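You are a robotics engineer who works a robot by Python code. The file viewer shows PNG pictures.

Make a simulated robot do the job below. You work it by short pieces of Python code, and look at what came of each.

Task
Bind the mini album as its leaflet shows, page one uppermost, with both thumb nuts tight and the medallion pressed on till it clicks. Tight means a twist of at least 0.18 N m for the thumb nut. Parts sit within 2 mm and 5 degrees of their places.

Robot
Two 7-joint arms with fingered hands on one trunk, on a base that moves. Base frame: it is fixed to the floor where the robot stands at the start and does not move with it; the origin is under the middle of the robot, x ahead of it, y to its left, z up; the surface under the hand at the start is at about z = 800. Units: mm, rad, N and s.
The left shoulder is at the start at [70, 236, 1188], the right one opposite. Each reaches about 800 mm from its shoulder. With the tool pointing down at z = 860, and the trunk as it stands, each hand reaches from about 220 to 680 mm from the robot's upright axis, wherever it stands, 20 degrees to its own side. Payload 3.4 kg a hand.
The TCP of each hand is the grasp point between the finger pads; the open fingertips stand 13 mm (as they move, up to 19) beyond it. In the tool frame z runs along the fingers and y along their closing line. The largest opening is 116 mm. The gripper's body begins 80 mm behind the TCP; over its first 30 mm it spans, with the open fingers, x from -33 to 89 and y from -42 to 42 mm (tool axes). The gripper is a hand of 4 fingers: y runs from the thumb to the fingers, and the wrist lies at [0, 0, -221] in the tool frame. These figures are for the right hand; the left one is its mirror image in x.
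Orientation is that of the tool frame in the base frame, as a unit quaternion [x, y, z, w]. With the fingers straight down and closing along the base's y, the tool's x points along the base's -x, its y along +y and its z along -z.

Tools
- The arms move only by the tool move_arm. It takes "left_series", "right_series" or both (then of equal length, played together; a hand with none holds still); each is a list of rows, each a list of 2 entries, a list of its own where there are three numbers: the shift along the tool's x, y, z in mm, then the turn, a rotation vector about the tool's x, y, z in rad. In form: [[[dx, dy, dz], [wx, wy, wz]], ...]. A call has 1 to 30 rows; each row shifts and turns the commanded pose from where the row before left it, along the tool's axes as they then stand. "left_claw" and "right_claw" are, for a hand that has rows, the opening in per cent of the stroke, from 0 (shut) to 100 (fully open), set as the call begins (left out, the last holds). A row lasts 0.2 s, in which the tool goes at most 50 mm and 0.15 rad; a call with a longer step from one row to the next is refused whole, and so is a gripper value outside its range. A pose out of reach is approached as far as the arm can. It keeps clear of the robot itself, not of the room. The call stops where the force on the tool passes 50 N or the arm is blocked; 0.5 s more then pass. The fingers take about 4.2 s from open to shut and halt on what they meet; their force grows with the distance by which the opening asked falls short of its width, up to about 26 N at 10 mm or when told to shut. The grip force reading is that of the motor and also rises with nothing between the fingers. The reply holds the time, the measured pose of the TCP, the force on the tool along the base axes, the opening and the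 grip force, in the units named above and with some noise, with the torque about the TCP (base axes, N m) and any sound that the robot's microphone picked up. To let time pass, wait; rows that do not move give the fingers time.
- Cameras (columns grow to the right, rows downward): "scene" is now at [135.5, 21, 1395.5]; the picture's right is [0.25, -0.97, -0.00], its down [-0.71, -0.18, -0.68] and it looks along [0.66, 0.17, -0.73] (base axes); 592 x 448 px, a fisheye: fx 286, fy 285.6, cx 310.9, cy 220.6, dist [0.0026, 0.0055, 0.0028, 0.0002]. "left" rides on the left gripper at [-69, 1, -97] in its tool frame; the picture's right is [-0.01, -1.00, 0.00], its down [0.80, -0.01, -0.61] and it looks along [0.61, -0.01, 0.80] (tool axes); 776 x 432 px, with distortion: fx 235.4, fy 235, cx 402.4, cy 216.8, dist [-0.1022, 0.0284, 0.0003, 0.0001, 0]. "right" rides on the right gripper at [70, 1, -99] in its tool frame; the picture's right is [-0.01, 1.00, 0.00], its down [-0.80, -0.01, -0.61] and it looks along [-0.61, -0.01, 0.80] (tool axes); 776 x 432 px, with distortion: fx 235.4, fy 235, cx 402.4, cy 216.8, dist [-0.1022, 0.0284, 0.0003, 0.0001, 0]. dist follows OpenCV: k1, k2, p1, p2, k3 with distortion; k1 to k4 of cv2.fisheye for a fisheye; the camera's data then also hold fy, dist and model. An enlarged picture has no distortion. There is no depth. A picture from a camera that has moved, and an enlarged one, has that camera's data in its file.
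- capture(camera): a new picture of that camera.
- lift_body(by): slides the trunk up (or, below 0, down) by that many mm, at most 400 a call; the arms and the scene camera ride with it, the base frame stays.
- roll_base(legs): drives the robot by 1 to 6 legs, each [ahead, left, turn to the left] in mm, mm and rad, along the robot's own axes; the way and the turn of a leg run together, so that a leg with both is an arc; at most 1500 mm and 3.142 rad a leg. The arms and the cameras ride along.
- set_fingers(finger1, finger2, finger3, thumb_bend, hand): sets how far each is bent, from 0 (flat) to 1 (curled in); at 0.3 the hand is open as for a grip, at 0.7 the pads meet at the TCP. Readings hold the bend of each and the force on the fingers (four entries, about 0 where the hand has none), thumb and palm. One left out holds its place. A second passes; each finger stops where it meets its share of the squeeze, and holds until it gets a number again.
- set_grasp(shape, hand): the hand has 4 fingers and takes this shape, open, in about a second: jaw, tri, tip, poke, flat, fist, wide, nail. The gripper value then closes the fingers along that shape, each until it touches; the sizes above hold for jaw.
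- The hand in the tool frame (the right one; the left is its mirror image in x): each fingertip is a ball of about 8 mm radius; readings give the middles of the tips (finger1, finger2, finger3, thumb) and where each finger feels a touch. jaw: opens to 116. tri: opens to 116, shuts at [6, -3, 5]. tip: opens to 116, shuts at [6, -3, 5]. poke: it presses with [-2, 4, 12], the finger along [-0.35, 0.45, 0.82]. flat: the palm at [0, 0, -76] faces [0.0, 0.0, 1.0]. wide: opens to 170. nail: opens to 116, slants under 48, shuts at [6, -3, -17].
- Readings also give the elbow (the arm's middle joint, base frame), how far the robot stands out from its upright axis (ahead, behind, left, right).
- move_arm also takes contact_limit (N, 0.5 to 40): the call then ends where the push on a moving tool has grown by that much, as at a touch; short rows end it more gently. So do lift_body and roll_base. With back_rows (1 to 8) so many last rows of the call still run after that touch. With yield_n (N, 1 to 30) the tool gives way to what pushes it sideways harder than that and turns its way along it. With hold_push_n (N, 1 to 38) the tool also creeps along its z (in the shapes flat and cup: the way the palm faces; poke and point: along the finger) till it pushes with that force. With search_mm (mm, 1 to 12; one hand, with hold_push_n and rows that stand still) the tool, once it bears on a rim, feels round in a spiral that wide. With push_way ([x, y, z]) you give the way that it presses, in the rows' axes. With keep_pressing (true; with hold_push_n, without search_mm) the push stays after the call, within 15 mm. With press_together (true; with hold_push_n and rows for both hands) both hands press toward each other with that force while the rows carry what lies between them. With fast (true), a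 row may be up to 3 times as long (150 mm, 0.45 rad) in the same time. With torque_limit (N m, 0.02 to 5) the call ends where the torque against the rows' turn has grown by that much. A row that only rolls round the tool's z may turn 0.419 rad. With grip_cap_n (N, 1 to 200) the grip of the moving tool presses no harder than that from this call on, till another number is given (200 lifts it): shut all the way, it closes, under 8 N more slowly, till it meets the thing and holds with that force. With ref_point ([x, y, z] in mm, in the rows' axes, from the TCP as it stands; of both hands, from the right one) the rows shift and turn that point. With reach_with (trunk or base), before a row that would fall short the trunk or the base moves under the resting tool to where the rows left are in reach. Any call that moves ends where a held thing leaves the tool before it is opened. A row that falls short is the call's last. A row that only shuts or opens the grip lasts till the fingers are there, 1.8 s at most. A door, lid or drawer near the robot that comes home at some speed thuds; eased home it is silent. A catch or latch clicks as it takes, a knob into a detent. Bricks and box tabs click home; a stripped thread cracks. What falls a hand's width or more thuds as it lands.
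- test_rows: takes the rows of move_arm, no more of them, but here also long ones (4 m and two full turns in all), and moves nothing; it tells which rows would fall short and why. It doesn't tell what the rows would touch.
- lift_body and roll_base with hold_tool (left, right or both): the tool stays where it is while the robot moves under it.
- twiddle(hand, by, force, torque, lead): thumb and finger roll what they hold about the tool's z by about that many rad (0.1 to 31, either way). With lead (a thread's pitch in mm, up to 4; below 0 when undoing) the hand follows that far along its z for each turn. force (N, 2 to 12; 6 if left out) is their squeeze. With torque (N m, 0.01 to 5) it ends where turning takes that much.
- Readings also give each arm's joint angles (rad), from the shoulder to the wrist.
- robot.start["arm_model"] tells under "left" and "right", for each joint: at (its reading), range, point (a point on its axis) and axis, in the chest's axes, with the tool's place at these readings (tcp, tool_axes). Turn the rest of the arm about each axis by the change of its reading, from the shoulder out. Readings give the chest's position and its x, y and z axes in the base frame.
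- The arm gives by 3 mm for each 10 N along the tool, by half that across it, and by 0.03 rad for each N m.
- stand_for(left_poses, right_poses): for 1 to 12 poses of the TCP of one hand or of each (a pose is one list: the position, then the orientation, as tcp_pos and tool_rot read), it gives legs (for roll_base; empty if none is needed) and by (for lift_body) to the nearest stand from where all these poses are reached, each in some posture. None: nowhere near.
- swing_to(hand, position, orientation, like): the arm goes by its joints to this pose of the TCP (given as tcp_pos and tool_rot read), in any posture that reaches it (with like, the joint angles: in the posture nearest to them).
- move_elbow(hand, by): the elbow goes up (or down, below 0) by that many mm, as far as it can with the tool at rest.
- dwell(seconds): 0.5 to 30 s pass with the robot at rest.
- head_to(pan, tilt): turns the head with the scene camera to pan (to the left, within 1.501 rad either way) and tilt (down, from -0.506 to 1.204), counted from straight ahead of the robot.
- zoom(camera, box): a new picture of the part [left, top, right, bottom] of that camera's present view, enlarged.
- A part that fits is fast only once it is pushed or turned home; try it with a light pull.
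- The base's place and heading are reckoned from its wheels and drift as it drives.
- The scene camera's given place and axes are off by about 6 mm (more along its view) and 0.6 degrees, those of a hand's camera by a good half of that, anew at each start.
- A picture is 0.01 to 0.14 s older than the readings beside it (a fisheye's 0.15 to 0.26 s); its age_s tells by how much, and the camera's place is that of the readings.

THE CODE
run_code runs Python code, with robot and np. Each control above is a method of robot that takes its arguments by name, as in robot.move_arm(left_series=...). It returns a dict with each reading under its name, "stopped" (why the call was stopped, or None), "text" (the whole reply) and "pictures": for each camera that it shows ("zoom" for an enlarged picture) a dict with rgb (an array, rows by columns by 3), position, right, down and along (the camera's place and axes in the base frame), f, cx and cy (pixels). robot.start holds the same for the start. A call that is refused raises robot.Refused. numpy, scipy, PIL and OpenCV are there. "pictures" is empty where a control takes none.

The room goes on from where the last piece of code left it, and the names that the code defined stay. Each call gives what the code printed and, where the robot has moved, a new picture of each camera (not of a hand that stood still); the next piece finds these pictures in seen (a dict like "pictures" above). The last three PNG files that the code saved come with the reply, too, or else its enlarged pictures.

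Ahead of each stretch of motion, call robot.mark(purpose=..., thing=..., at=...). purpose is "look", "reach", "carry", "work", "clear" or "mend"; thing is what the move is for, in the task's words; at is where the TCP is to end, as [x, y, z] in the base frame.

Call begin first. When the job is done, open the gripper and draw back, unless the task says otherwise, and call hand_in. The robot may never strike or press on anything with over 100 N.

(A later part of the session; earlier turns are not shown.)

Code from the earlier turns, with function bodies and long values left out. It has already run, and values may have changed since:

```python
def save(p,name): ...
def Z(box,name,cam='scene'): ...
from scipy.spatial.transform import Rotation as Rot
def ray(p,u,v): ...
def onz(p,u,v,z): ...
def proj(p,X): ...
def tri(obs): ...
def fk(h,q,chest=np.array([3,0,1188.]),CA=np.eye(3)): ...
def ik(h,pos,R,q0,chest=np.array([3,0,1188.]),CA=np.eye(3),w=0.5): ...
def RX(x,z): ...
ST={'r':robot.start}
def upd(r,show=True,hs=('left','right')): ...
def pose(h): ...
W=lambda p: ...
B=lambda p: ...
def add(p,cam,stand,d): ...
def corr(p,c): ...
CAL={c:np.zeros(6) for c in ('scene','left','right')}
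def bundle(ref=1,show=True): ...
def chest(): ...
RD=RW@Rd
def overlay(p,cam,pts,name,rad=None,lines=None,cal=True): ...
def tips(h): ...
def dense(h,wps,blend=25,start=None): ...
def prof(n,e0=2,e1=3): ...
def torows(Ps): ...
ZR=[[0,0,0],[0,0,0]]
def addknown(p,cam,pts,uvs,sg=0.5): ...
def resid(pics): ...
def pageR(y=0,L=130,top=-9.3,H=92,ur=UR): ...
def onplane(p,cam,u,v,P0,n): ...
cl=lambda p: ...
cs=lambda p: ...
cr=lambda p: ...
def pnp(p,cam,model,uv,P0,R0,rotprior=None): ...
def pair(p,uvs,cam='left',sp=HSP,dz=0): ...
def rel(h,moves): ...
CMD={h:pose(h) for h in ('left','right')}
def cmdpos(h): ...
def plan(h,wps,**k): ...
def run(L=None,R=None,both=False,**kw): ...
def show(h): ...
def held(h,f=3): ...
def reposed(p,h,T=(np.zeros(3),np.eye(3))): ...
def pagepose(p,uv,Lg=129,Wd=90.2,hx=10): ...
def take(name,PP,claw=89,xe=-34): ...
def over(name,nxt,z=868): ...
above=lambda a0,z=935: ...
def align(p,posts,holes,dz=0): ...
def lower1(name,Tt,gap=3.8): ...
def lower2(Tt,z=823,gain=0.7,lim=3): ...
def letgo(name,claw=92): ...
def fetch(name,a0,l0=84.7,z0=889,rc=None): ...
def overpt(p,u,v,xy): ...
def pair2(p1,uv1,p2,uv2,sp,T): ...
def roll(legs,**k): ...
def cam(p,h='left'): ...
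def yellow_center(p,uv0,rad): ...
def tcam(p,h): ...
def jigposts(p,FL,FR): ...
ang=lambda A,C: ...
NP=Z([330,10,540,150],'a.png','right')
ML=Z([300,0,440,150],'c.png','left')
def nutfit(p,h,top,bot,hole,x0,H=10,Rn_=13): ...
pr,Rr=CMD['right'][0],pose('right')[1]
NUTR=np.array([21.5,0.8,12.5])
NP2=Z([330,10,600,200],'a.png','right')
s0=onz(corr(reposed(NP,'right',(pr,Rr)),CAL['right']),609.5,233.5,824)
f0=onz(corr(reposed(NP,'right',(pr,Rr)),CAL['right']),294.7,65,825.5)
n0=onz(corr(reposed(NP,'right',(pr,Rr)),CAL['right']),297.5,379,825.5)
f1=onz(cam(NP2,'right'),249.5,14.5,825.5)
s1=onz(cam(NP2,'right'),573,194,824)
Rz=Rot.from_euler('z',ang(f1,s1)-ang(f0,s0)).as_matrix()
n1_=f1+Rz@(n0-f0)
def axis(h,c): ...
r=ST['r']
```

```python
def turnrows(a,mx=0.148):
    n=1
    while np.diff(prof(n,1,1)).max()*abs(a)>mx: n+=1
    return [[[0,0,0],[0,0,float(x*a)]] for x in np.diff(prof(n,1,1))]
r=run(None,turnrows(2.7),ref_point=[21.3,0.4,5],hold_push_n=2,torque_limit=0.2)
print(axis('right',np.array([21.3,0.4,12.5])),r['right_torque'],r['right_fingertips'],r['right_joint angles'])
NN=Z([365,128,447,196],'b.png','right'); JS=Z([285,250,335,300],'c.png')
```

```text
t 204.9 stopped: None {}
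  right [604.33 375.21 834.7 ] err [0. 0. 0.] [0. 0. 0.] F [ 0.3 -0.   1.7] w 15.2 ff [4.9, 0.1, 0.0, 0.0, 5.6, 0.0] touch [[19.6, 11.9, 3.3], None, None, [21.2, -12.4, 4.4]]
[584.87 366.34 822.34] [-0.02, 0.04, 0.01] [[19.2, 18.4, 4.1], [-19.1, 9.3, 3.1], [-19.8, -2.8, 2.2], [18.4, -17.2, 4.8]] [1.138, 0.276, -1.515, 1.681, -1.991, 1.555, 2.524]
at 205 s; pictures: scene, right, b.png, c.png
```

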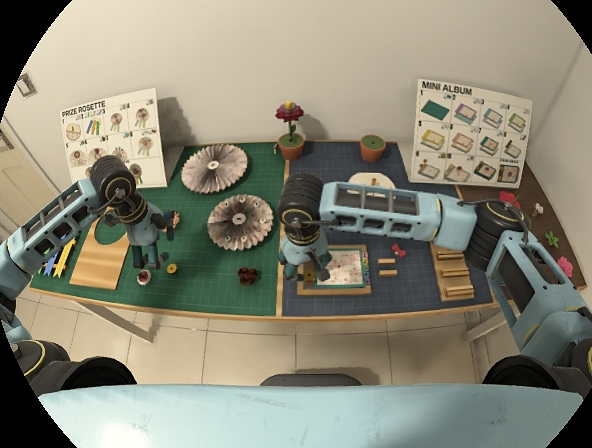

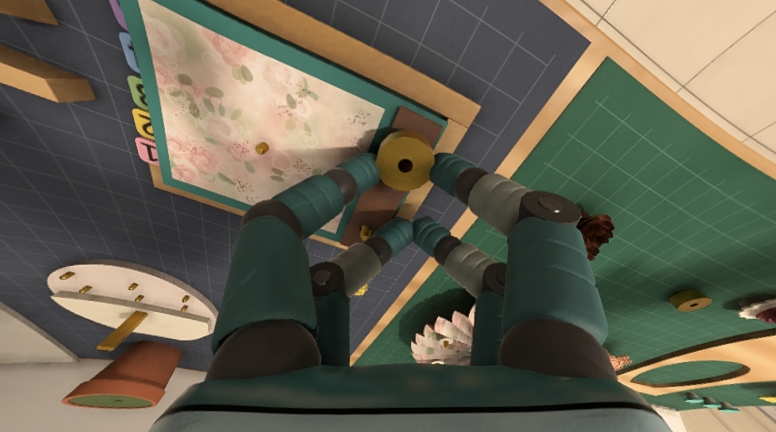

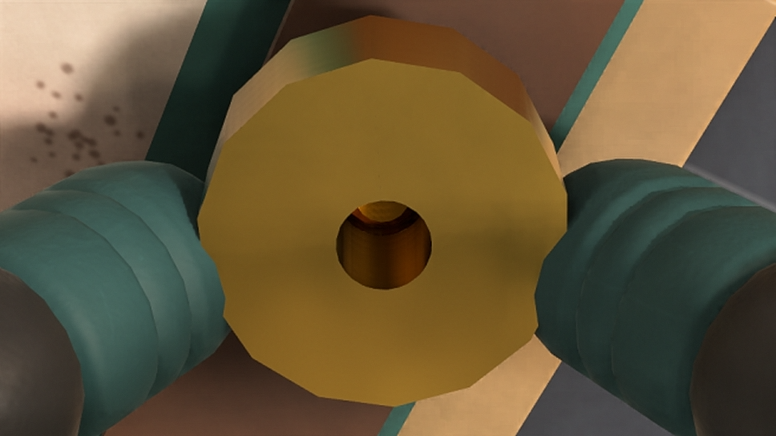

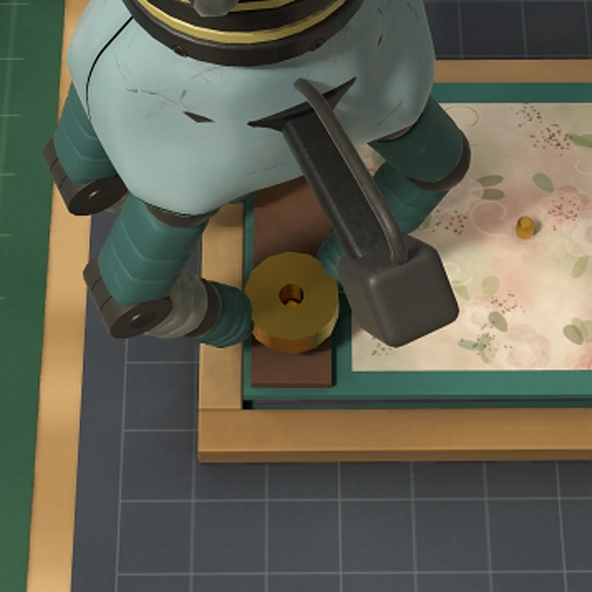

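```python
P0,R0=nutfit(NN,'right',[(372,59),(461,72),(531,124),(568,200),(529,337),(469,387),(396,407),(319,396),(253,358),(198,230),(221,151),(285,87)],[(371,15),(452,28),(290,41),(519,77),(232,97)],(384,245),20,9.4)
r=upd(robot.set_grasp(shape='tip',hand='left'),False)
n2=onz(cam(ML),461,378,810); print(W(n2))
gl=n2+19.3*RD[:,0]; gl[2]=823
r=run(plan('left',[(gl+[0,0,55],RD)],n=3),[ZR]*3,right_claw=27,left_claw=35)
def orbit(a,c,mx=0.42,lift=8,dz=0):
    n=1
    while np.diff(prof(n,2,2)).max()*abs(a)>mx: n+=1
    th=prof(n,2,2)*a; c=np.array(c,float); Ps=[]
    for i,t in enumerate(th):
        Rk=Rot.from_euler('z',t).as_matrix(); h=min(1,i/2,(n-i)/2)
        Ps.append((c-Rk@c+[0,0,-lift*h+dz*i/n],Rk))
    return torows(Ps)
rowsR=orbit(-5.0,[P0[0],P0[1],0],dz=-0.7); rowsR[-1][0][0]+=P0[0]-20.8; rowsR+=[ZR]
print(len(rowsR),robot.test_rows(right_series=rowsR)['text'])
r=run(plan('left',[(gl,RD)],n=len(rowsR)-1),rowsR,right_claw=31,fast=True)
print(r['right_joint angles'])
NN=Z([345,118,467,206],'b.png','right'); NL=Z([310,105,480,215],'a.png','left')
```

```text
9.4 top [22.33  0.39  2.15] bottom [22.4   0.32 11.55] tilt [ 0.38  0.42 -0.33] rms 2.188357358069833
[603.06 697.37 810.  ]
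t 207.0 stopped: None {}
  left [602.98 677.3  876.5 ] err [-0.1 -0.8 -1.5] [ 0.2 -0.1 -0.1] F [-0.4  0.3  0.3] w 46.5 ff [0.0, 0.0, 0.0, 0.1, 0.0, 0.0] touch None
  right [604.92 374.31 834.2 ] err [ 0.6 -0.9 -0.5] [-0.1 -0.1 -0.1] F [1.  0.5 0.4] w 31.4 ff [0.0, 0.0, 0.0, 0.0, 0.0, 0.0] touch None
15 every row is in reach
right fingertips at the last pose, as now bent (base frame): [[666.0, 252.0, 831.0], [685.0, 219.0, 831.0], [645.0, 196.0, 831.0], [626.0, 227.0, 830.0]]
t 210.6 stopped: None {}
  left [604.21 678.27 822.8 ] err [ 1.2  0.2 -0.2] [ 0.3 -0.  -0.1] F [-0.8  0.1 -0.4] w 40.3 ff [0.0, 0.0, 0.1, 0.0, 0.1, 0.1] touch None
  right [599.35 350.52 835.6 ] err [ 1.6  0.1 -0. ] [-0.3  0.1 -0. ] F [-0.3  0.3 -0.4] w 36.5 ff [0.0, 0.0, 0.1, 0.0, 0.1, 0.0] touch None
[1.477, 0.326, -1.874, 1.777, -1.731, 1.267, -2.386]
at 211 s; pictures: scene, right, left, b.png, a.png
```

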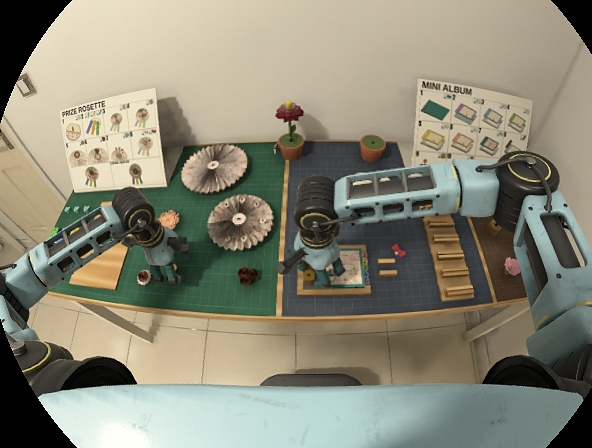

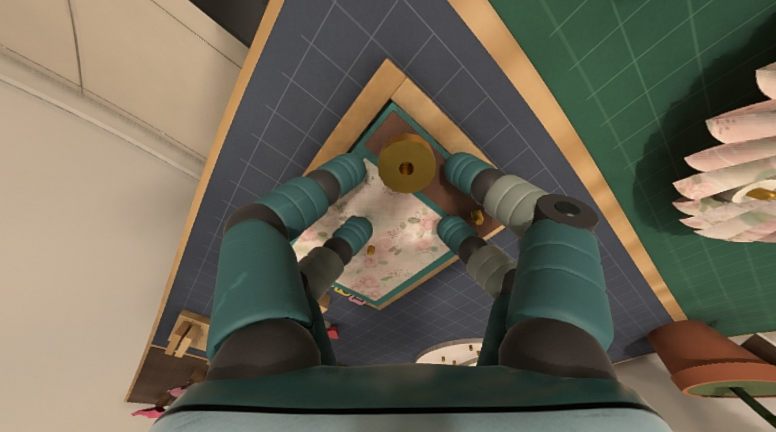

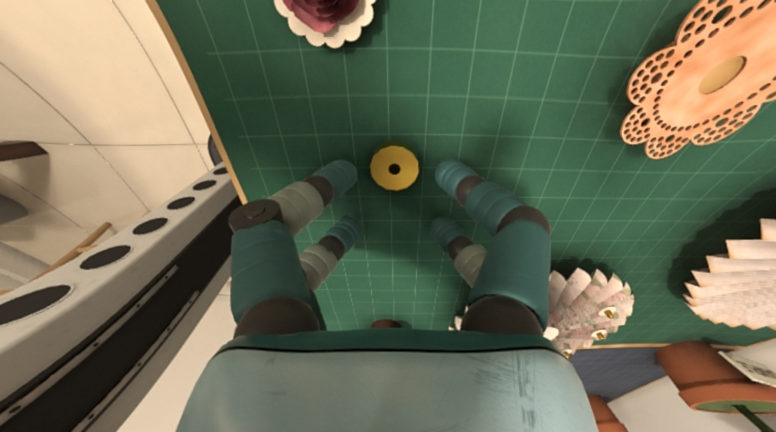

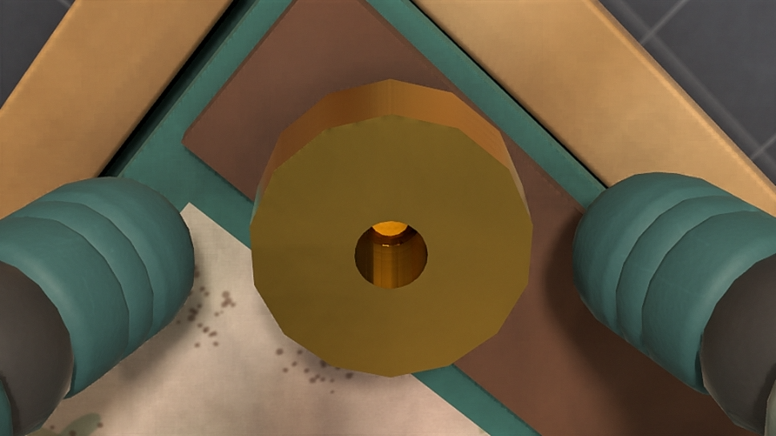

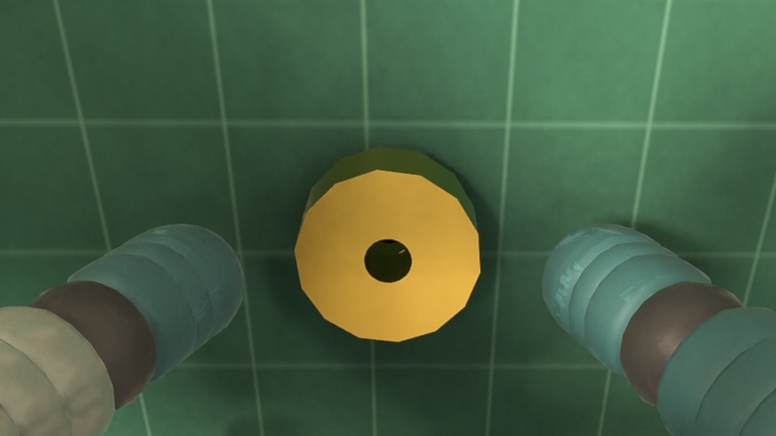

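```python
P0,R0=nutfit(NN,'right',[(391,114),(391,377),(452,366),(330,366),(498,333),(283,333),(508,170),(273,170)],[(390,79),(451,91),(329,92)],(391,255),20,9.4)
PL0,RL0=nutfit(NL,'left',[(379,170),(421,176),(458,199),(481,271),(466,306),(436,332),(398,342),(358,337),(323,316),(301,286),(294,250),(305,213),(335,183)],[(379,147),(421,152),(338,160)],(388,261),20,9.4)
q=tcam(NL,'left'); print(onz(q,186,280,5),onz(q,600,281,5),ST['r']['left_fingertips'],ST['r']['right_fingertips'])
```

```text
9.4 top [21.2   0.91  2.02] bottom [21.2   1.07 11.42] tilt [-0.95  0.01  0.02] rms 1.0845057309257735
9.4 top [-19.45   0.49  10.74] bottom [-19.43   0.6   20.14] tilt [-0.65  0.13 -0.96] rms 1.0239926850099843
[-19.3   27.42   5.  ] [-19.47 -28.08   5.  ] [[-19.1, 28.0, 4.2], [19.3, 27.8, 3.7], [19.0, -27.9, 3.9], [-18.8, -28.7, 5.3]] [[19.2, 26.2, 4.2], [-18.8, 26.4, 3.7], [-18.9, -26.3, 3.9], [18.0, -25.5, 4.7]]
at 211 s; pictures: none, as the robot has not moved
```

```python
r=run([[[0,0.8,3],[0,0,0]],[[0,0,2.5],[0,0,0]],[[0,0,1.5],[0,0,0]],[[0,0,0.8],[0,0,0]]],[[[0.4,0.7,-1.3],[0,0,0]]]+[ZR]*4,right_claw=0,grip_cap_n=20)
print(r['right_fingertips'],r['right_torque'])
r=run(None,turnrows(4.2),ref_point=[20.8,0.3,5],hold_push_n=1.5,torque_limit=0.2)
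print(axis('right',np.array([20.8,0.3,12.5])),r['right_torque'],r['right_fingertips'],r['right_joint angles'])
NN=Z([365,128,447,196],'b.png','right'); JS=Z([285,250,335,300],'c.png'); NL=Z([310,105,480,215],'a.png','left')
```

```text
t 212.2 stopped: None {}
  left [603.2  677.24 815.7 ] err [ 0.9 -0.8  0.5] [ 0.3 -0.  -0.1] F [-0.6 -0.2 -0.1] w 40.3 ff [0.0, 0.0, 0.1, 0.0, 0.1, 0.0] touch None
  right [597.57 349.24 836.1 ] err [-0.4 -1.9 -0.8] [-0.1  0.1  0.1] F [0.4 0.3 0. ] w 18.8 ff [0.1, 0.0, 0.1, 0.0, 0.1, 0.1] touch None
[[19.6, 21.4, 4.0], [-19.2, 10.3, 4.3], [-18.4, -9.9, 4.2], [18.4, -18.0, 4.0]] [0.0, 0.0, 0.03]
t 218.8 stopped: None {}
  right [591.69 384.68 834.9 ] err [0. 0. 0.] [0. 0. 0.] F [-0.5 -1.1  2.5] w 17.6 ff [18.0, 0.0, 0.1, 0.0, 17.7, 0.1] touch [[17.9, 13.6, 3.8], None, None, [18.9, -10.8, 3.4]]
[584.58 365.12 822.42] [0.01, 0.01, -0.02] [[19.0, 18.1, 5.0], [-19.2, 5.0, 2.2], [-19.5, -5.5, 1.8], [19.3, -15.4, 3.3]] [1.134, 0.25, -1.529, 1.698, -1.997, 1.557, 1.775]
at 219 s; pictures: scene, right, left, b.png, c.png, a.png
```

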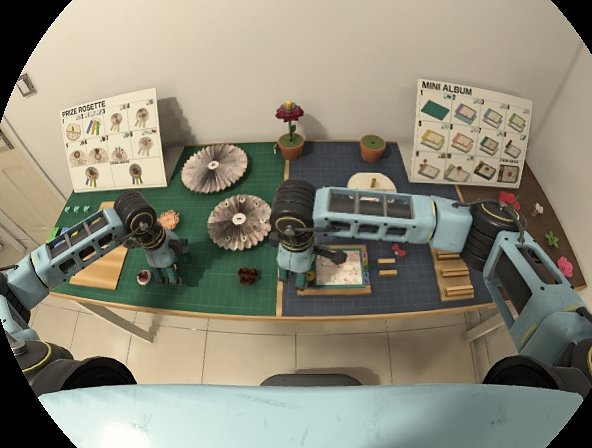

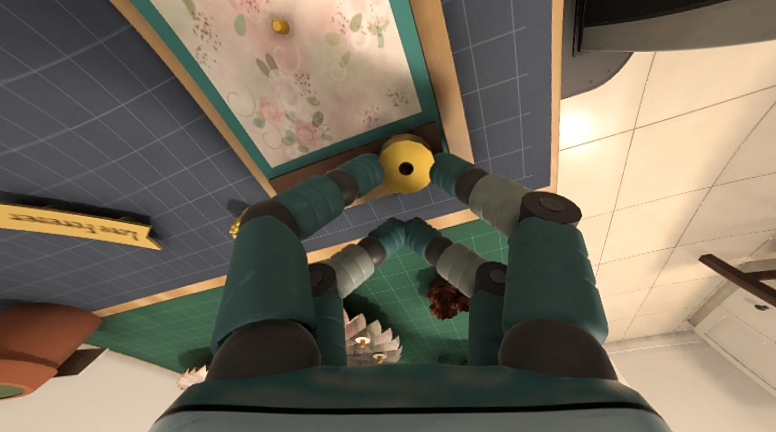

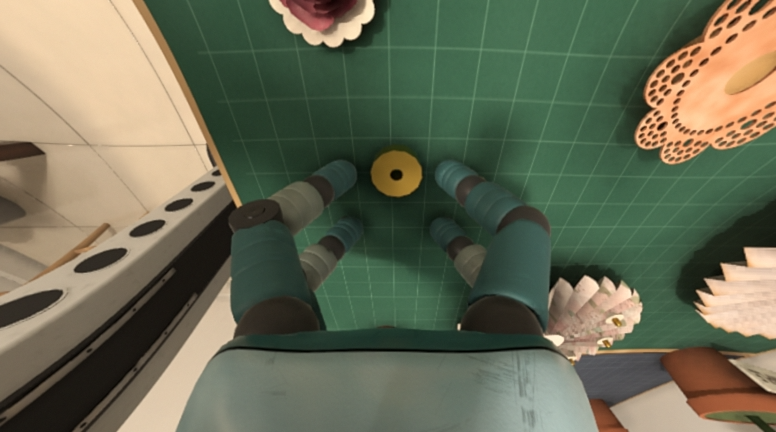

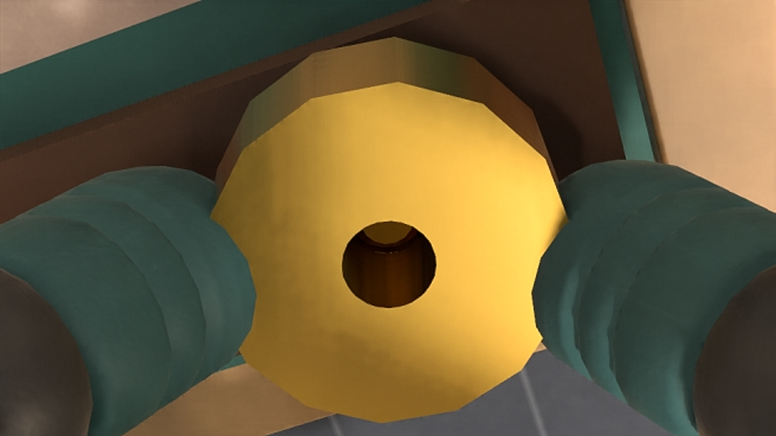

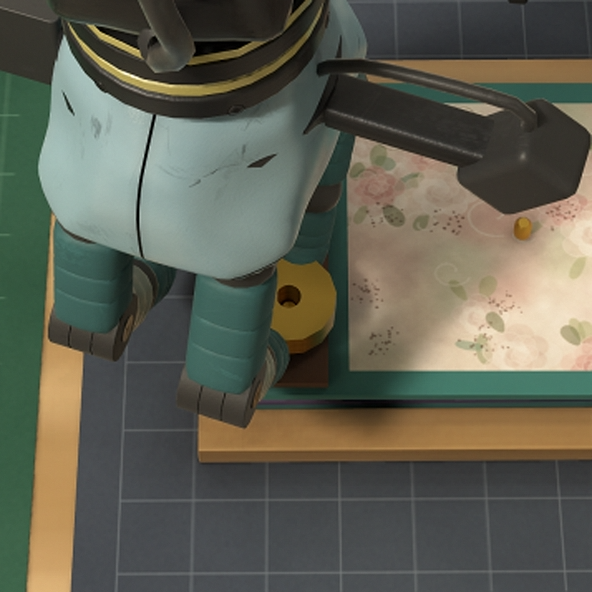

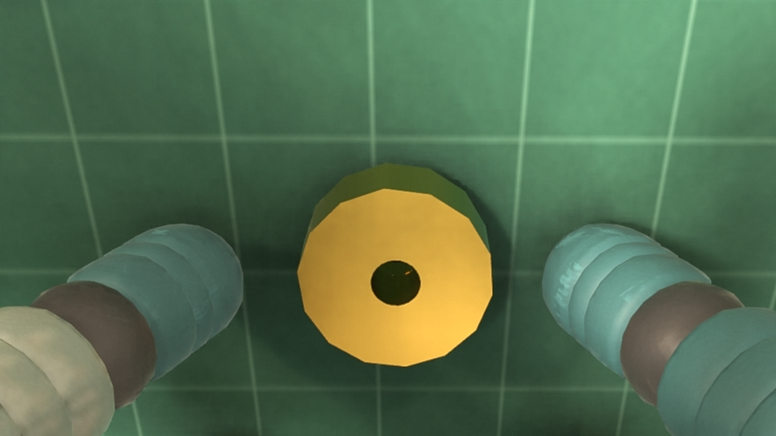

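```python
PL0,RL0=nutfit(NL,'left',[(385,188),(430,194),(468,218),(491,252),(493,292),(476,329),(446,355),(406,367),(364,362),(328,340),(304,308),(297,270),(309,232),(340,203)],[],(395.7,283),20,9.4)
C=[20.6,0.5,0]
r=run([[[0,-0.3,1.2],[0,0,0]]]+[ZR]*6,[ZR]*2,right_claw=29,left_claw=0,grip_cap_n=8)
print(r['left_fingertips'])
r=run(None,orbit(-4.36,C,lift=6,dz=-0.4),fast=True)
r=run(None,[ZR],right_claw=15,grip_cap_n=8,both=True); print(r['right_fingertips'])
NN=Z([365,128,447,196],'b.png','right'); NL=Z([355,140,437,208],'a.png','left')
```

```text
9.4 top [-20.08  -0.68   3.1 ] bottom [-20.15  -0.69  12.5 ] tilt [ 0.09 -0.42 -0.47] rms 0.9020129299817836
t 220.8 stopped: None {}
  left [602.69 677.24 813.1 ] err [ 0.1 -0.8 -0.9] [ 0.3 -0.  -0.1] F [ 0.1 -0.2 -0. ] w 18.0 ff [0.1, 0.0, 0.1, 0.0, 0.0, 0.0] touch None
  right [593.06 385.98 832.9 ] err [ 1.4  1.3 -2. ] [-0.   0.  -0.1] F [0.1 0.  0.3] w 34.6 ff [0.0, 0.1, 0.0, 0.1, 0.1, 0.0] touch None
[[-18.2, 18.5, 5.3], [19.0, 7.7, 4.5], [19.3, -12.1, 3.1], [-19.5, -20.0, 5.3]]
t 224.0 stopped: None {}
  right [599.18 353.85 834.4 ] err [-0.9  1.9 -0.9] [ 0.1 -0.3 -0.3] F [ 0.9 -0.7 -0.2] w 34.7 ff [0.1, 0.0, 0.1, 0.0, 0.0, 0.0] touch None
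t 225.4 stopped: None {}
  left [602.86 677.89 813.8 ] err [ 0.3 -0.2 -0.2] [ 0.2 -0.1 -0.1] F [-0.9 -0.   1.2] w 13.2 ff [7.3, 0.0, 0.0, 0.1, 7.4, 0.1] touch [[-18.0, 12.3, 3.8], None, None, [-19.2, -12.4, 3.9]]
  right [599.11 352.21 835.1 ] err [-1.   0.3 -0.2] [ 0.1 -0.3 -0.2] F [0.1 0.  0.1] w 18.7 ff [6.8, 0.0, 0.0, 0.0, 7.4, 0.0] touch [[19.7, 12.4, 5.5], None, None, [18.6, -13.3, 5.1]]
[[18.7, 18.5, 5.2], [-19.2, 7.8, 1.5], [-19.5, -6.2, 0.6], [18.8, -19.5, 5.7]]
at 225 s; pictures: scene, right, left, b.png, a.png
```

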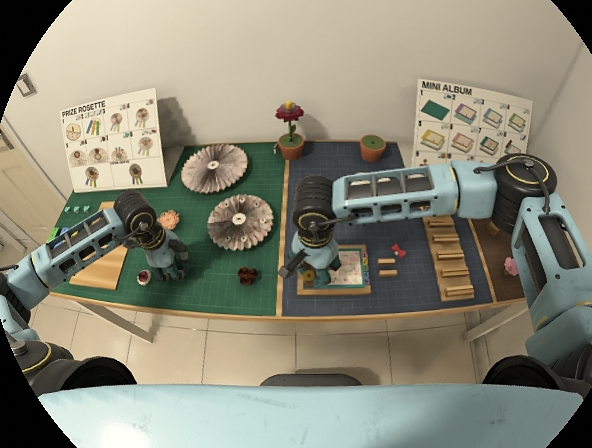

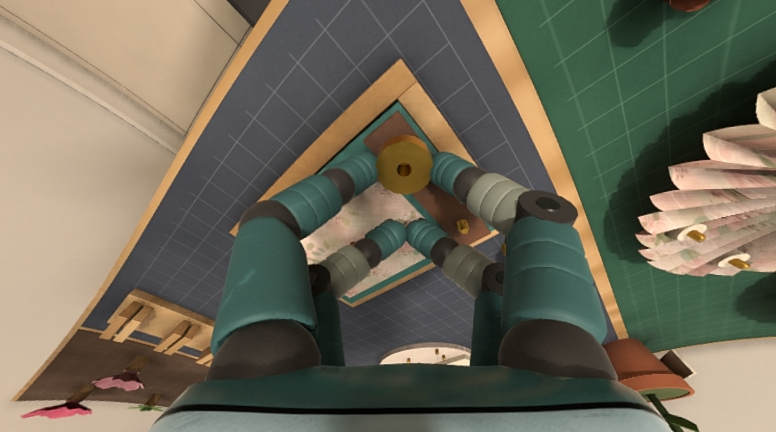

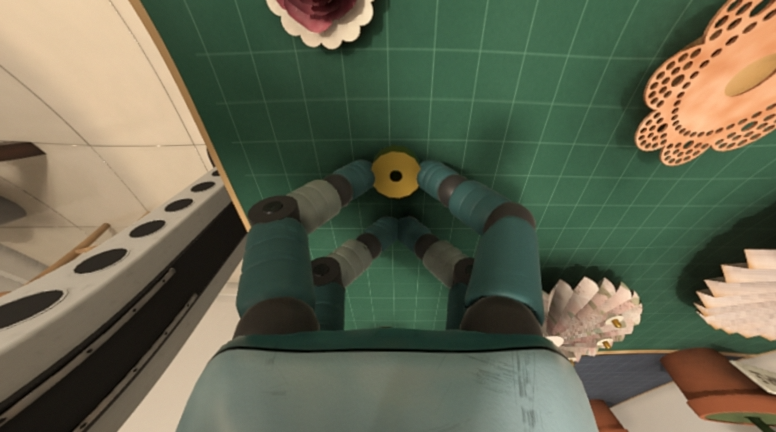

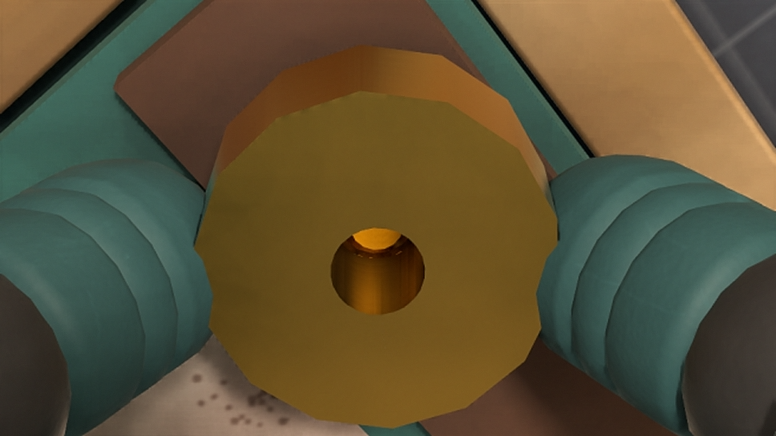

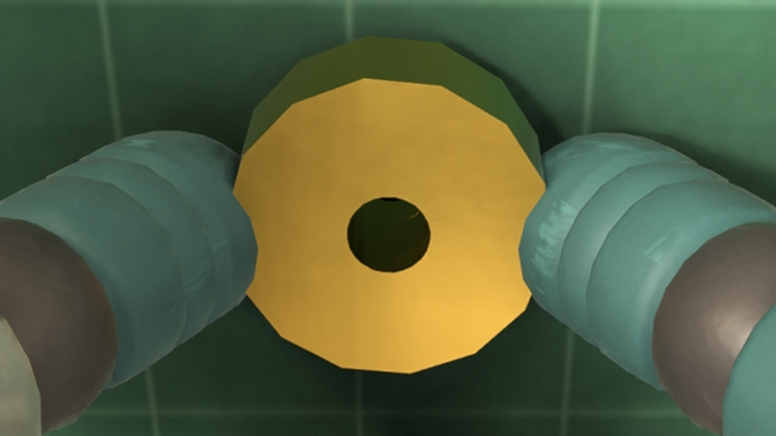

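```python
def bore(p,h,hole,edge,z=3.3):
    q=tcam(p,h); c=onz(q,*hole,z); o,d=ray(q,hole[0],edge); xe=c[0]-2.0*np.sign(o[0]); X=o+d*(xe-o[0])/d[0]; print('nut centre',c,'tip depth',round(X[2]-z,2)); return c
def tq(h,c):
    r=ST['r']; p,M=pose(h); F=np.array(r.get(h+'_mean force',r[h+'_force'])); return (np.array(r[h+'_torque'])+np.cross(-(M@np.array(c,float))/1000,F))[2]
c=bore(NN,'right',(378,271),250); C=[c[0],c[1],0]
r=run(None,orbit(4.9,C,mx=0.28,lift=0,dz=0.8),fast=True,torque_limit=0.15)
print(tq('right',C),r['right_joint angles'],r['right_fingertips'])
NN=Z([365,128,447,196],'b.png','right'); JS=Z([290,255,330,295],'c.png')
```

```text
nut centre [20.04 -0.05  3.3 ] tip depth 7.6
t 230.0 stopped: None {}
  right [599.18 377.94 833.7 ] err [-0.7  0.4 -0.8] [-0.2 -0.1  0.1] F [0.  0.3 0.1] w 19.2 ff [3.5, 0.1, 0.0, 0.0, 2.6, 0.1] touch [[18.3, 12.0, 5.0], None, None, [17.9, -12.4, 3.6]]
0.05432452995343829 [1.066, 0.267, -1.45, 1.693, -2.053, 1.602, 2.262] [[18.7, 18.5, 5.2], [-19.3, 14.3, 4.0], [-19.0, -12.2, 2.2], [18.1, -19.5, 4.1]]
at 230 s; pictures: scene, right, b.png, c.png
```

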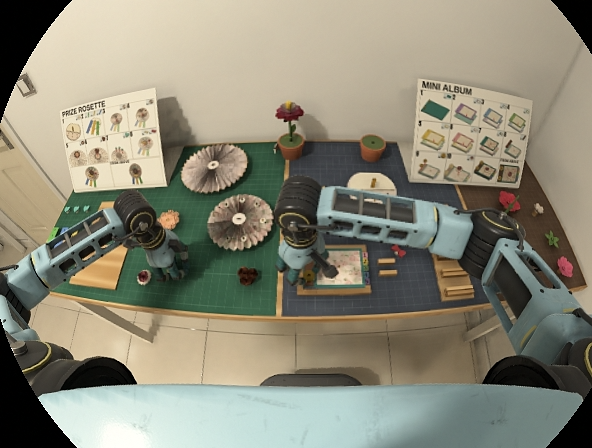

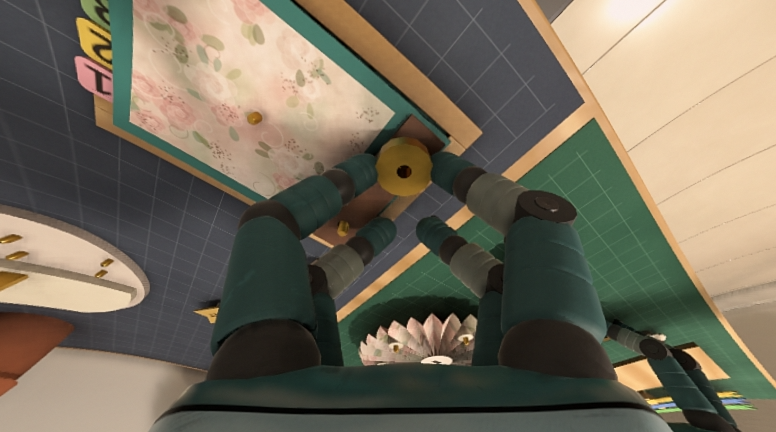

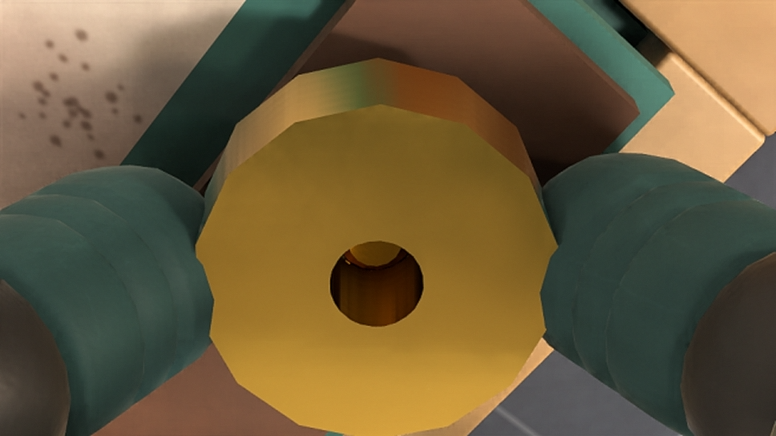

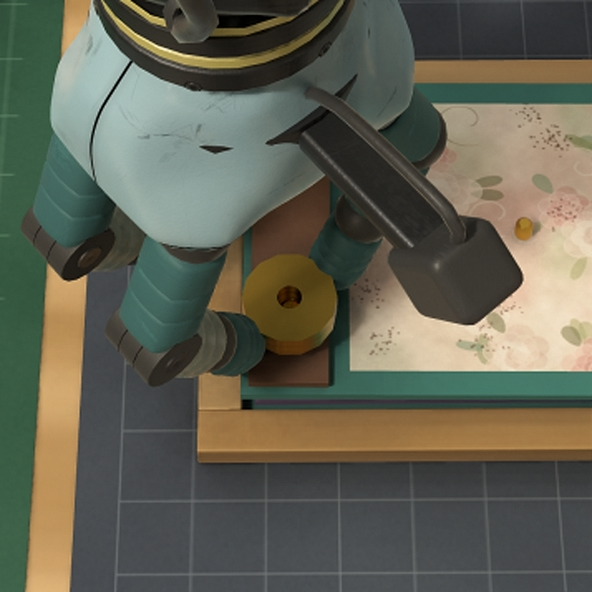

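```python
def cycle(h,c,A,xg,dz=0,cap=8,lim=0.15):
    C=[c[0],c[1],0]; arg=lambda rows:(rows,None) if h=='left' else (None,rows)
    run(*arg([ZR]),**{h+'_claw':29})
    rows=orbit(-A,C,lift=6,dz=dz); y0=0.3 if h=='right' else -0.3
    rows[-1][0][0]+=c[0]-xg; rows[-1][0][1]+=c[1]-y0
    r=run(*arg(rows),fast=True); assert not r['stopped']
    r=run(*arg([ZR]),**{h+'_claw':15},grip_cap_n=cap)
    r=run(*arg(orbit(A,[xg,y0,0],mx=0.28,lift=0,dz=A/6.283)),fast=True,torque_limit=lim)
    print('torque',tq(h,[xg,y0,0]),r[h+'_joint angles'][-1])
    return Z([365,130,447,200] if h=='right' else [355,140,437,208],'b.png',h)
c=bore(NN,'right',(377,283.5),265.5)
NN=cycle('right',c,4.9,20.0); JS=Z([290,255,330,295],'c.png')
```

```text
nut centre [19.06 -0.12  3.3 ] tip depth 6.97
t 230.9 stopped: None {}
  right [599.36 377.56 833.3 ] err [-0.5  0.1 -1.2] [-0.2 -0.1  0. ] F [-0.   0.3  0.6] w 33.1 ff [0.1, 0.0, 0.1, 0.0, 0.1, 0.0] touch None
t 234.2 stopped: None {}
  right [599.54 352.09 834.8 ] err [-1.  -0.1  0.3] [ 0.  -0.2  0. ] F [ 0.1 -0.9 -0.2] w 33.7 ff [0.0, 0.0, 0.1, 0.0, 0.1, 0.0] touch None
t 235.4 stopped: None {}
  right [600.27 352.03 834.9 ] err [-0.3 -0.2  0.4] [ 0.  -0.2  0. ] F [-0.1 -0.2  0.2] w 18.1 ff [6.7, 0.0, 0.0, 0.1, 7.6, 0.1] touch [[19.1, 11.3, 4.7], None, None, [16.9, -11.8, 5.0]]
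t 240.0 stopped: None {}
  right [600.2  379.47 835.3 ] err [-0.6  1.7  1.6] [ 0.3 -0.1  0.3] F [-3.   0.   0.4] w 18.1 ff [3.1, 0.0, 0.0, 0.1, 2.0, 0.0] touch [[18.3, 13.0, 5.7], None, None, [17.7, -11.2, 5.0]]
torque 0.01733329095198113 2.255
at 240 s; pictures: scene, b.png, c.png
```

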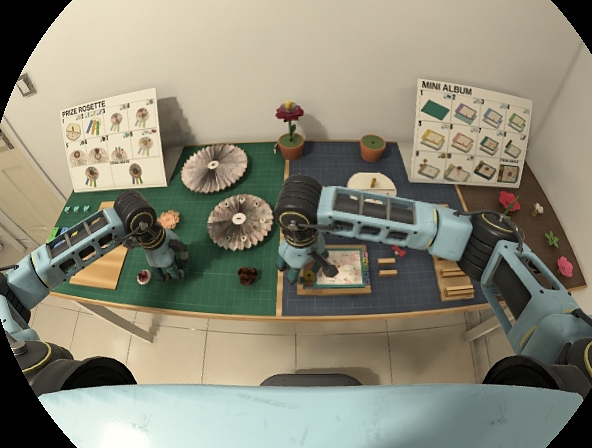

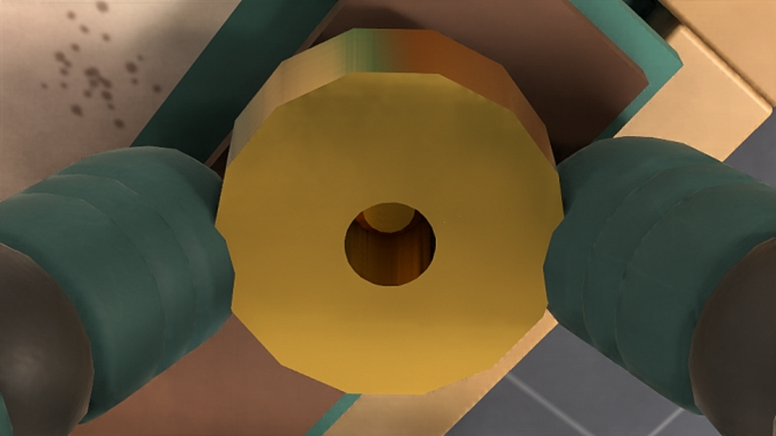

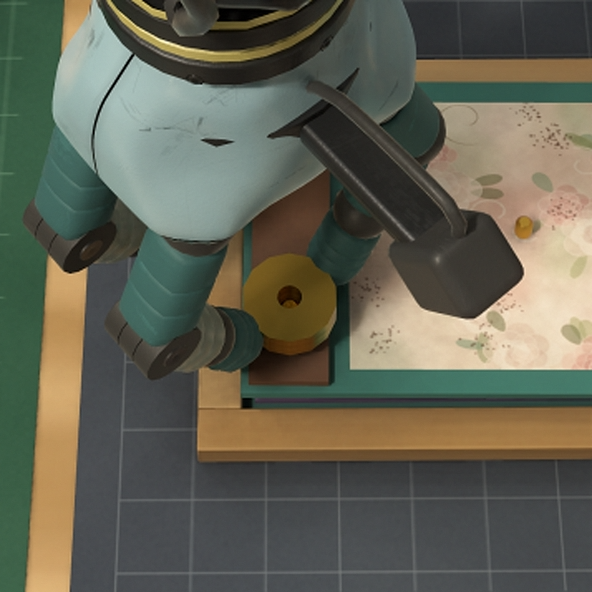

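```python
P0,R0=nutfit(NN,'right',[(352,73),(438,73),(511,110),(553,169),(505,362),(432,395),(353,395),(281,363),(227,168),(279,104)],[],(390.3,244),20,9.4)
c=bore(NN,'right',(390.3,244),233.5,P0[2]); c=c*[0.5,0.5,1]+[10,0.15,0]
NN=cycle('right',c,4.9,20.0,dz=float(np.clip(P0[2]-3.8,-0.5,0.5))); JS=Z([290,255,330,295],'c.png')
```

```text
9.4 top [20.32  1.02  3.92] bottom [20.14  1.26 13.32] tilt [-1.45 -1.14 -0.93] rms 3.213473702800294
nut centre [20.29  0.86  3.92] tip depth 5.92
t 241.2 stopped: None {}
  right [600.71 379.47 835.7 ] err [-0.   1.7  2. ] [ 0.4 -0.2  0.1] F [-0.4 -0.   0.4] w 33.1 ff [0.0, 0.1, 0.0, 0.0, 0.1, 0.0] touch None
t 244.5 stopped: None {}
  right [598.89 352.77 834.1 ] err [-1.4  0.4  0.5] [ 0.2 -0.1  0.2] F [ 0.1 -0.9 -0.7] w 33.8 ff [0.0, 0.0, 0.0, 0.1, 0.0, 0.1] touch None
t 246.1 stopped: None {}
  right [598.56 352.4  834.4 ] err [-1.7  0.1  0.8] [ 0.2 -0.1  0.4] F [-0.6 -0.5 -0. ] w 18.4 ff [5.1, 0.1, 0.0, 0.1, 6.6, 0.0] touch [[19.4, 12.6, 3.7], None, None, [17.4, -12.2, 5.5]]
t 250.7 stopped: None {}
  right [599.38 378.49 834.  ] err [-1.1  0.6  1.2] [ 0.2 -0.1 -0.1] F [ 0.8 -0.4 -0.4] w 17.8 ff [2.4, 0.0, 0.1, 0.0, 3.3, 0.1] touch [[17.8, 12.2, 3.3], None, None, [19.0, -12.0, 5.2]]
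torque 0.004630987108626153 2.255
at 251 s; pictures: scene, b.png, c.png
```

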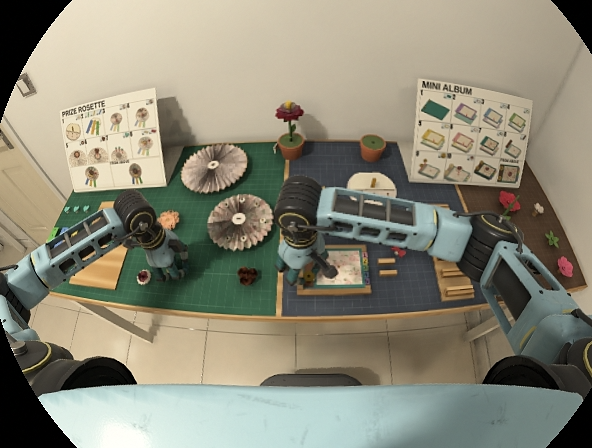

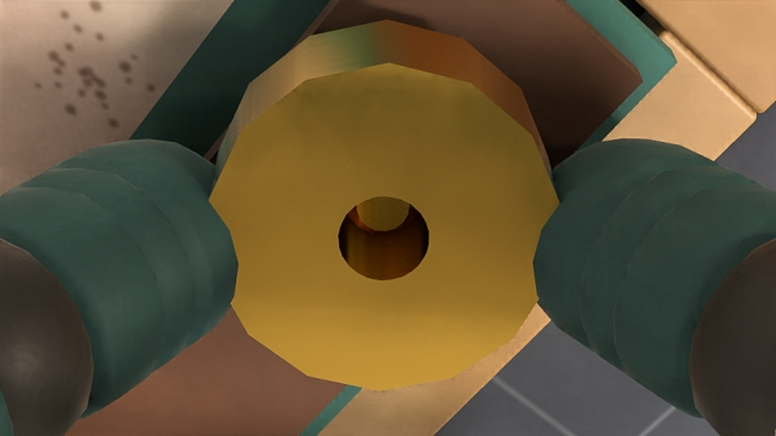

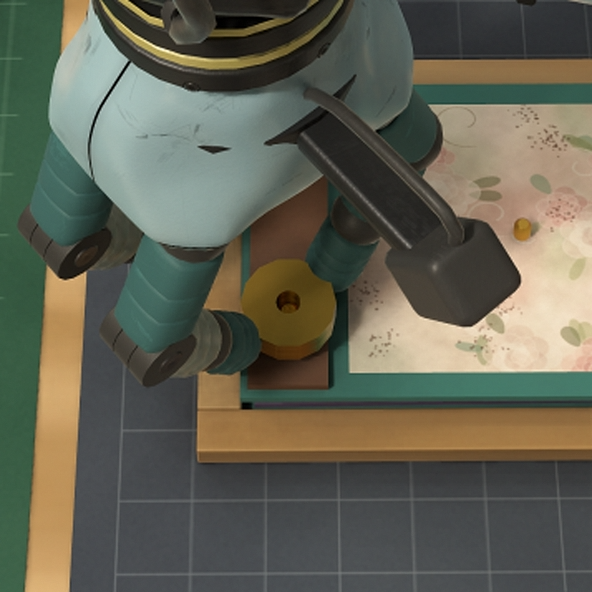

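```python
P0,R0=nutfit(NN,'right',[(388,63),(471,83),(536,136),(559,206),(519,336),(459,376),(383,391),(306,377),(246,337),(209,201),(239,131),(304,80)],[],(383.7,238),20,9.4)
c=bore(NN,'right',(383.7,238),231.5,P0[2]); c=c*[0.5,0.5,1]+[10,0.15,0]
NN=cycle('right',c,4.9,20.0,dz=float(np.clip(P0[2]-3.8,-0.5,0.5)),lim=0.1); JS=Z([290,255,330,295],'c.png')
```

```text
9.4 top [21.11  0.43  2.94] bottom [21.36  0.49 12.33] tilt [-0.37  1.54 -0.34] rms 1.8728181225264269
nut centre [21.25  0.36  2.94] tip depth 5.26
t 251.8 stopped: None {}
  right [599.16 378.54 834.3 ] err [-1.3  0.7  1.5] [ 0.3 -0.2 -0.1] F [ 0.2 -0.1 -0.1] w 32.5 ff [0.1, 0.0, 0.0, 0.0, 0.0, 0.0] touch None
t 255.1 stopped: None {}
  right [599.48 352.89 833.6 ] err [-0.4  0.9  0.3] [ 0.1  0.  -0.3] F [0.5 0.8 1. ] w 32.3 ff [0.0, 0.1, 0.0, 0.0, 0.1, 0.0] touch None
t 256.4 stopped: None {}
  right [599.31 352.76 833.3 ] err [-0.5  0.7  0. ] [ 0.1 -0.2 -0.2] F [-0.4 -0.1 -0.1] w 20.1 ff [6.4, 0.0, 0.1, 0.0, 7.4, 0.0] touch [[18.7, 12.3, 3.5], None, None, [18.4, -13.2, 4.7]]
t 261.0 stopped: None {}
  right [598.26 379.48 834.6 ] err [-1.8  2.   2.1] [ 0.1 -0.   0. ] F [-0.6  0.2 -0.2] w 18.1 ff [3.6, 0.0, 0.1, 0.0, 4.0, 0.0] touch [[18.6, 12.2, 4.9], None, None, [19.4, -12.6, 4.5]]
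torque 0.060882107500115065 2.248
at 261 s; pictures: scene, b.png, c.png
```

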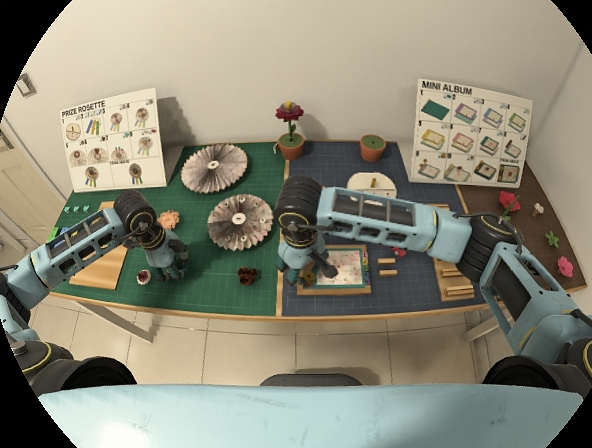

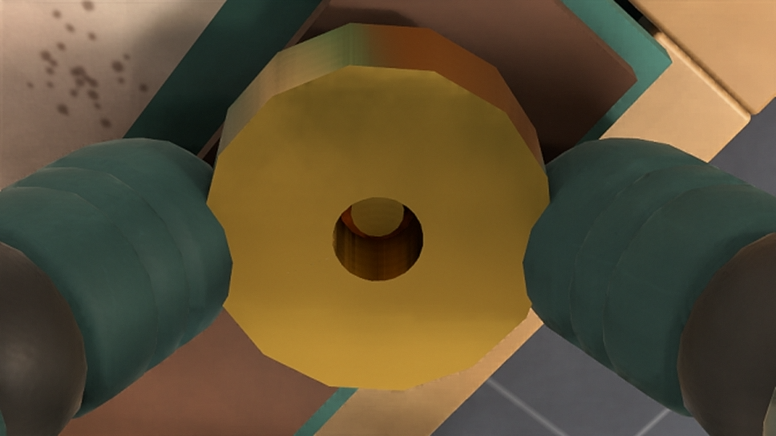

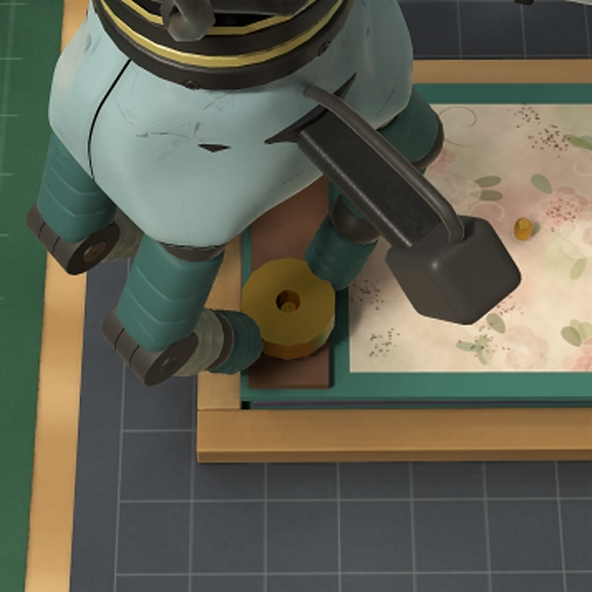

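```python
P0,R0=nutfit(NN,'right',[(349,66),(436,71),(508,114),(548,179),(482,362),(410,390),(331,387),(262,353),(207,203),(220,156),(273,97)],[],(378,239),20,9.4)
c=bore(NN,'right',(378,239),237,P0[2]); c=c*[0.5,0.5,1]+[10,0.15,0]
NN=cycle('right',c,4.9,20.0,dz=float(np.clip(P0[2]-3.8,-0.5,0.5)),lim=0.08); JS=Z([290,255,330,295],'c.png')
```

```text
9.4 top [20.73  0.12  4.  ] bottom [20.79  1.   13.36] tilt [-5.42  0.38 -0.47] rms 5.066206975951481
nut centre [20.66 -0.04  4.  ] tip depth 4.48
t 262.3 stopped: None {}
  right [599.34 378.68 835.4 ] err [-0.7  1.2  2.9] [0.2 0.  0. ] F [ 0.3 -0.  -0.4] w 32.9 ff [0.0, 0.0, 0.0, 0.0, 0.0, 0.0] touch None
t 265.6 stopped: None {}
  right [599.26 353.46 833.4 ] err [-0.4  1.7  1.1] [ 0.2 -0.1  0.1] F [ 1.  -0.8  0.3] w 33.1 ff [0.0, 0.1, 0.0, 0.0, 0.0, 0.0] touch None
t 267.7 stopped: None {}
  right [598.95 353.5  833.2 ] err [-0.8  1.8  0.9] [ 0.2 -0.3 -0.1] F [-0.5 -1.  -0.1] w 19.0 ff [3.8, 0.0, 0.1, 0.0, 5.6, 0.0] touch [[20.1, 12.1, 3.7], None, None, [18.3, -13.4, 5.3]]
t 272.5 stopped: stopped in row 20 (right hand): the torque grew by the amount asked; the commanded pose is now the measured one {'stopped in row 20 (right hand)': 'the torque grew by the amount asked; the commanded pose is now the measured one'}
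  right [600.19 380.49 835.7 ] err [0. 0. 0.] [0. 0. 0.] F [ 4.4  1.9 -0.7] w 18.8 ff [4.2, 0.1, 0.1, 0.0, 7.6, 0.0] touch [[20.3, 11.6, 4.2], None, None, [21.3, -11.8, 3.8]]
torque 0.043002953834467735 2.225
at 272 s; pictures: scene, b.png, c.png
```

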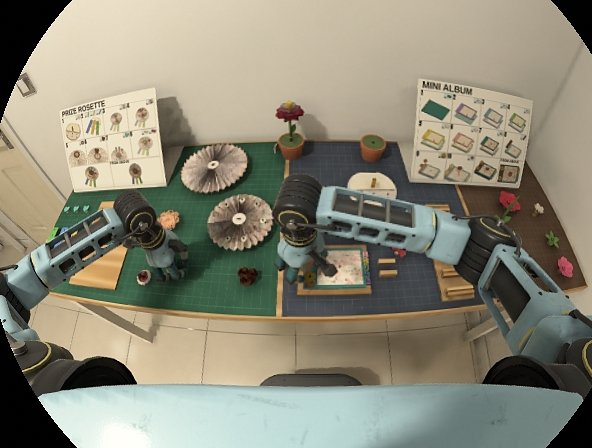

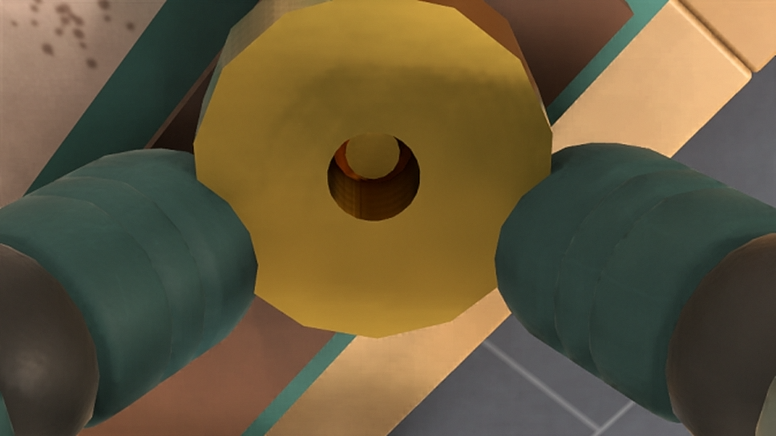

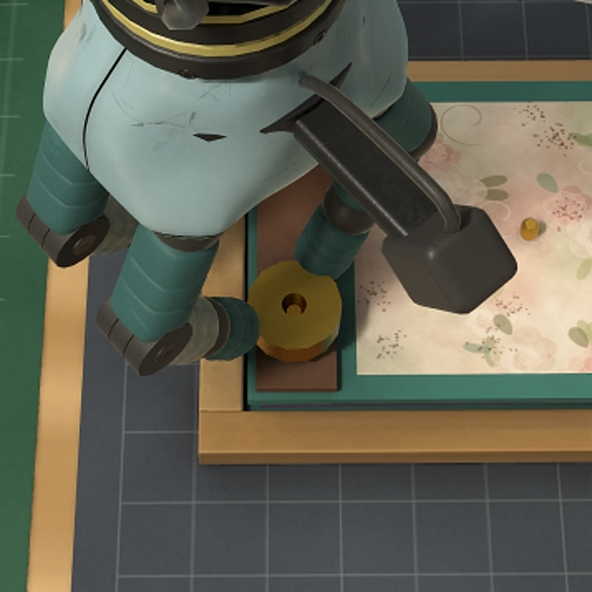

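```python
c=bore(NN,'right',(373.7,177),180,3.5)
r=run(None,[ZR],right_claw=30)
NN=Z([345,118,467,206],'b.png','right'); JS=Z([285,235,385,305],'c.png')
```

```text
nut centre [25.67 -0.35  3.5 ] tip depth 4.07
t 274.5 stopped: None {}
  right [600.7  380.49 835.8 ] err [0.5 0.  0.1] [ 0.  -0.   0.2] F [ 0.7  0.3 -0.8] w 35.4 ff [0.0, 0.0, 0.0, 0.0, 0.1, 0.0] touch None
at 275 s; pictures: scene, right, b.png, c.png
```

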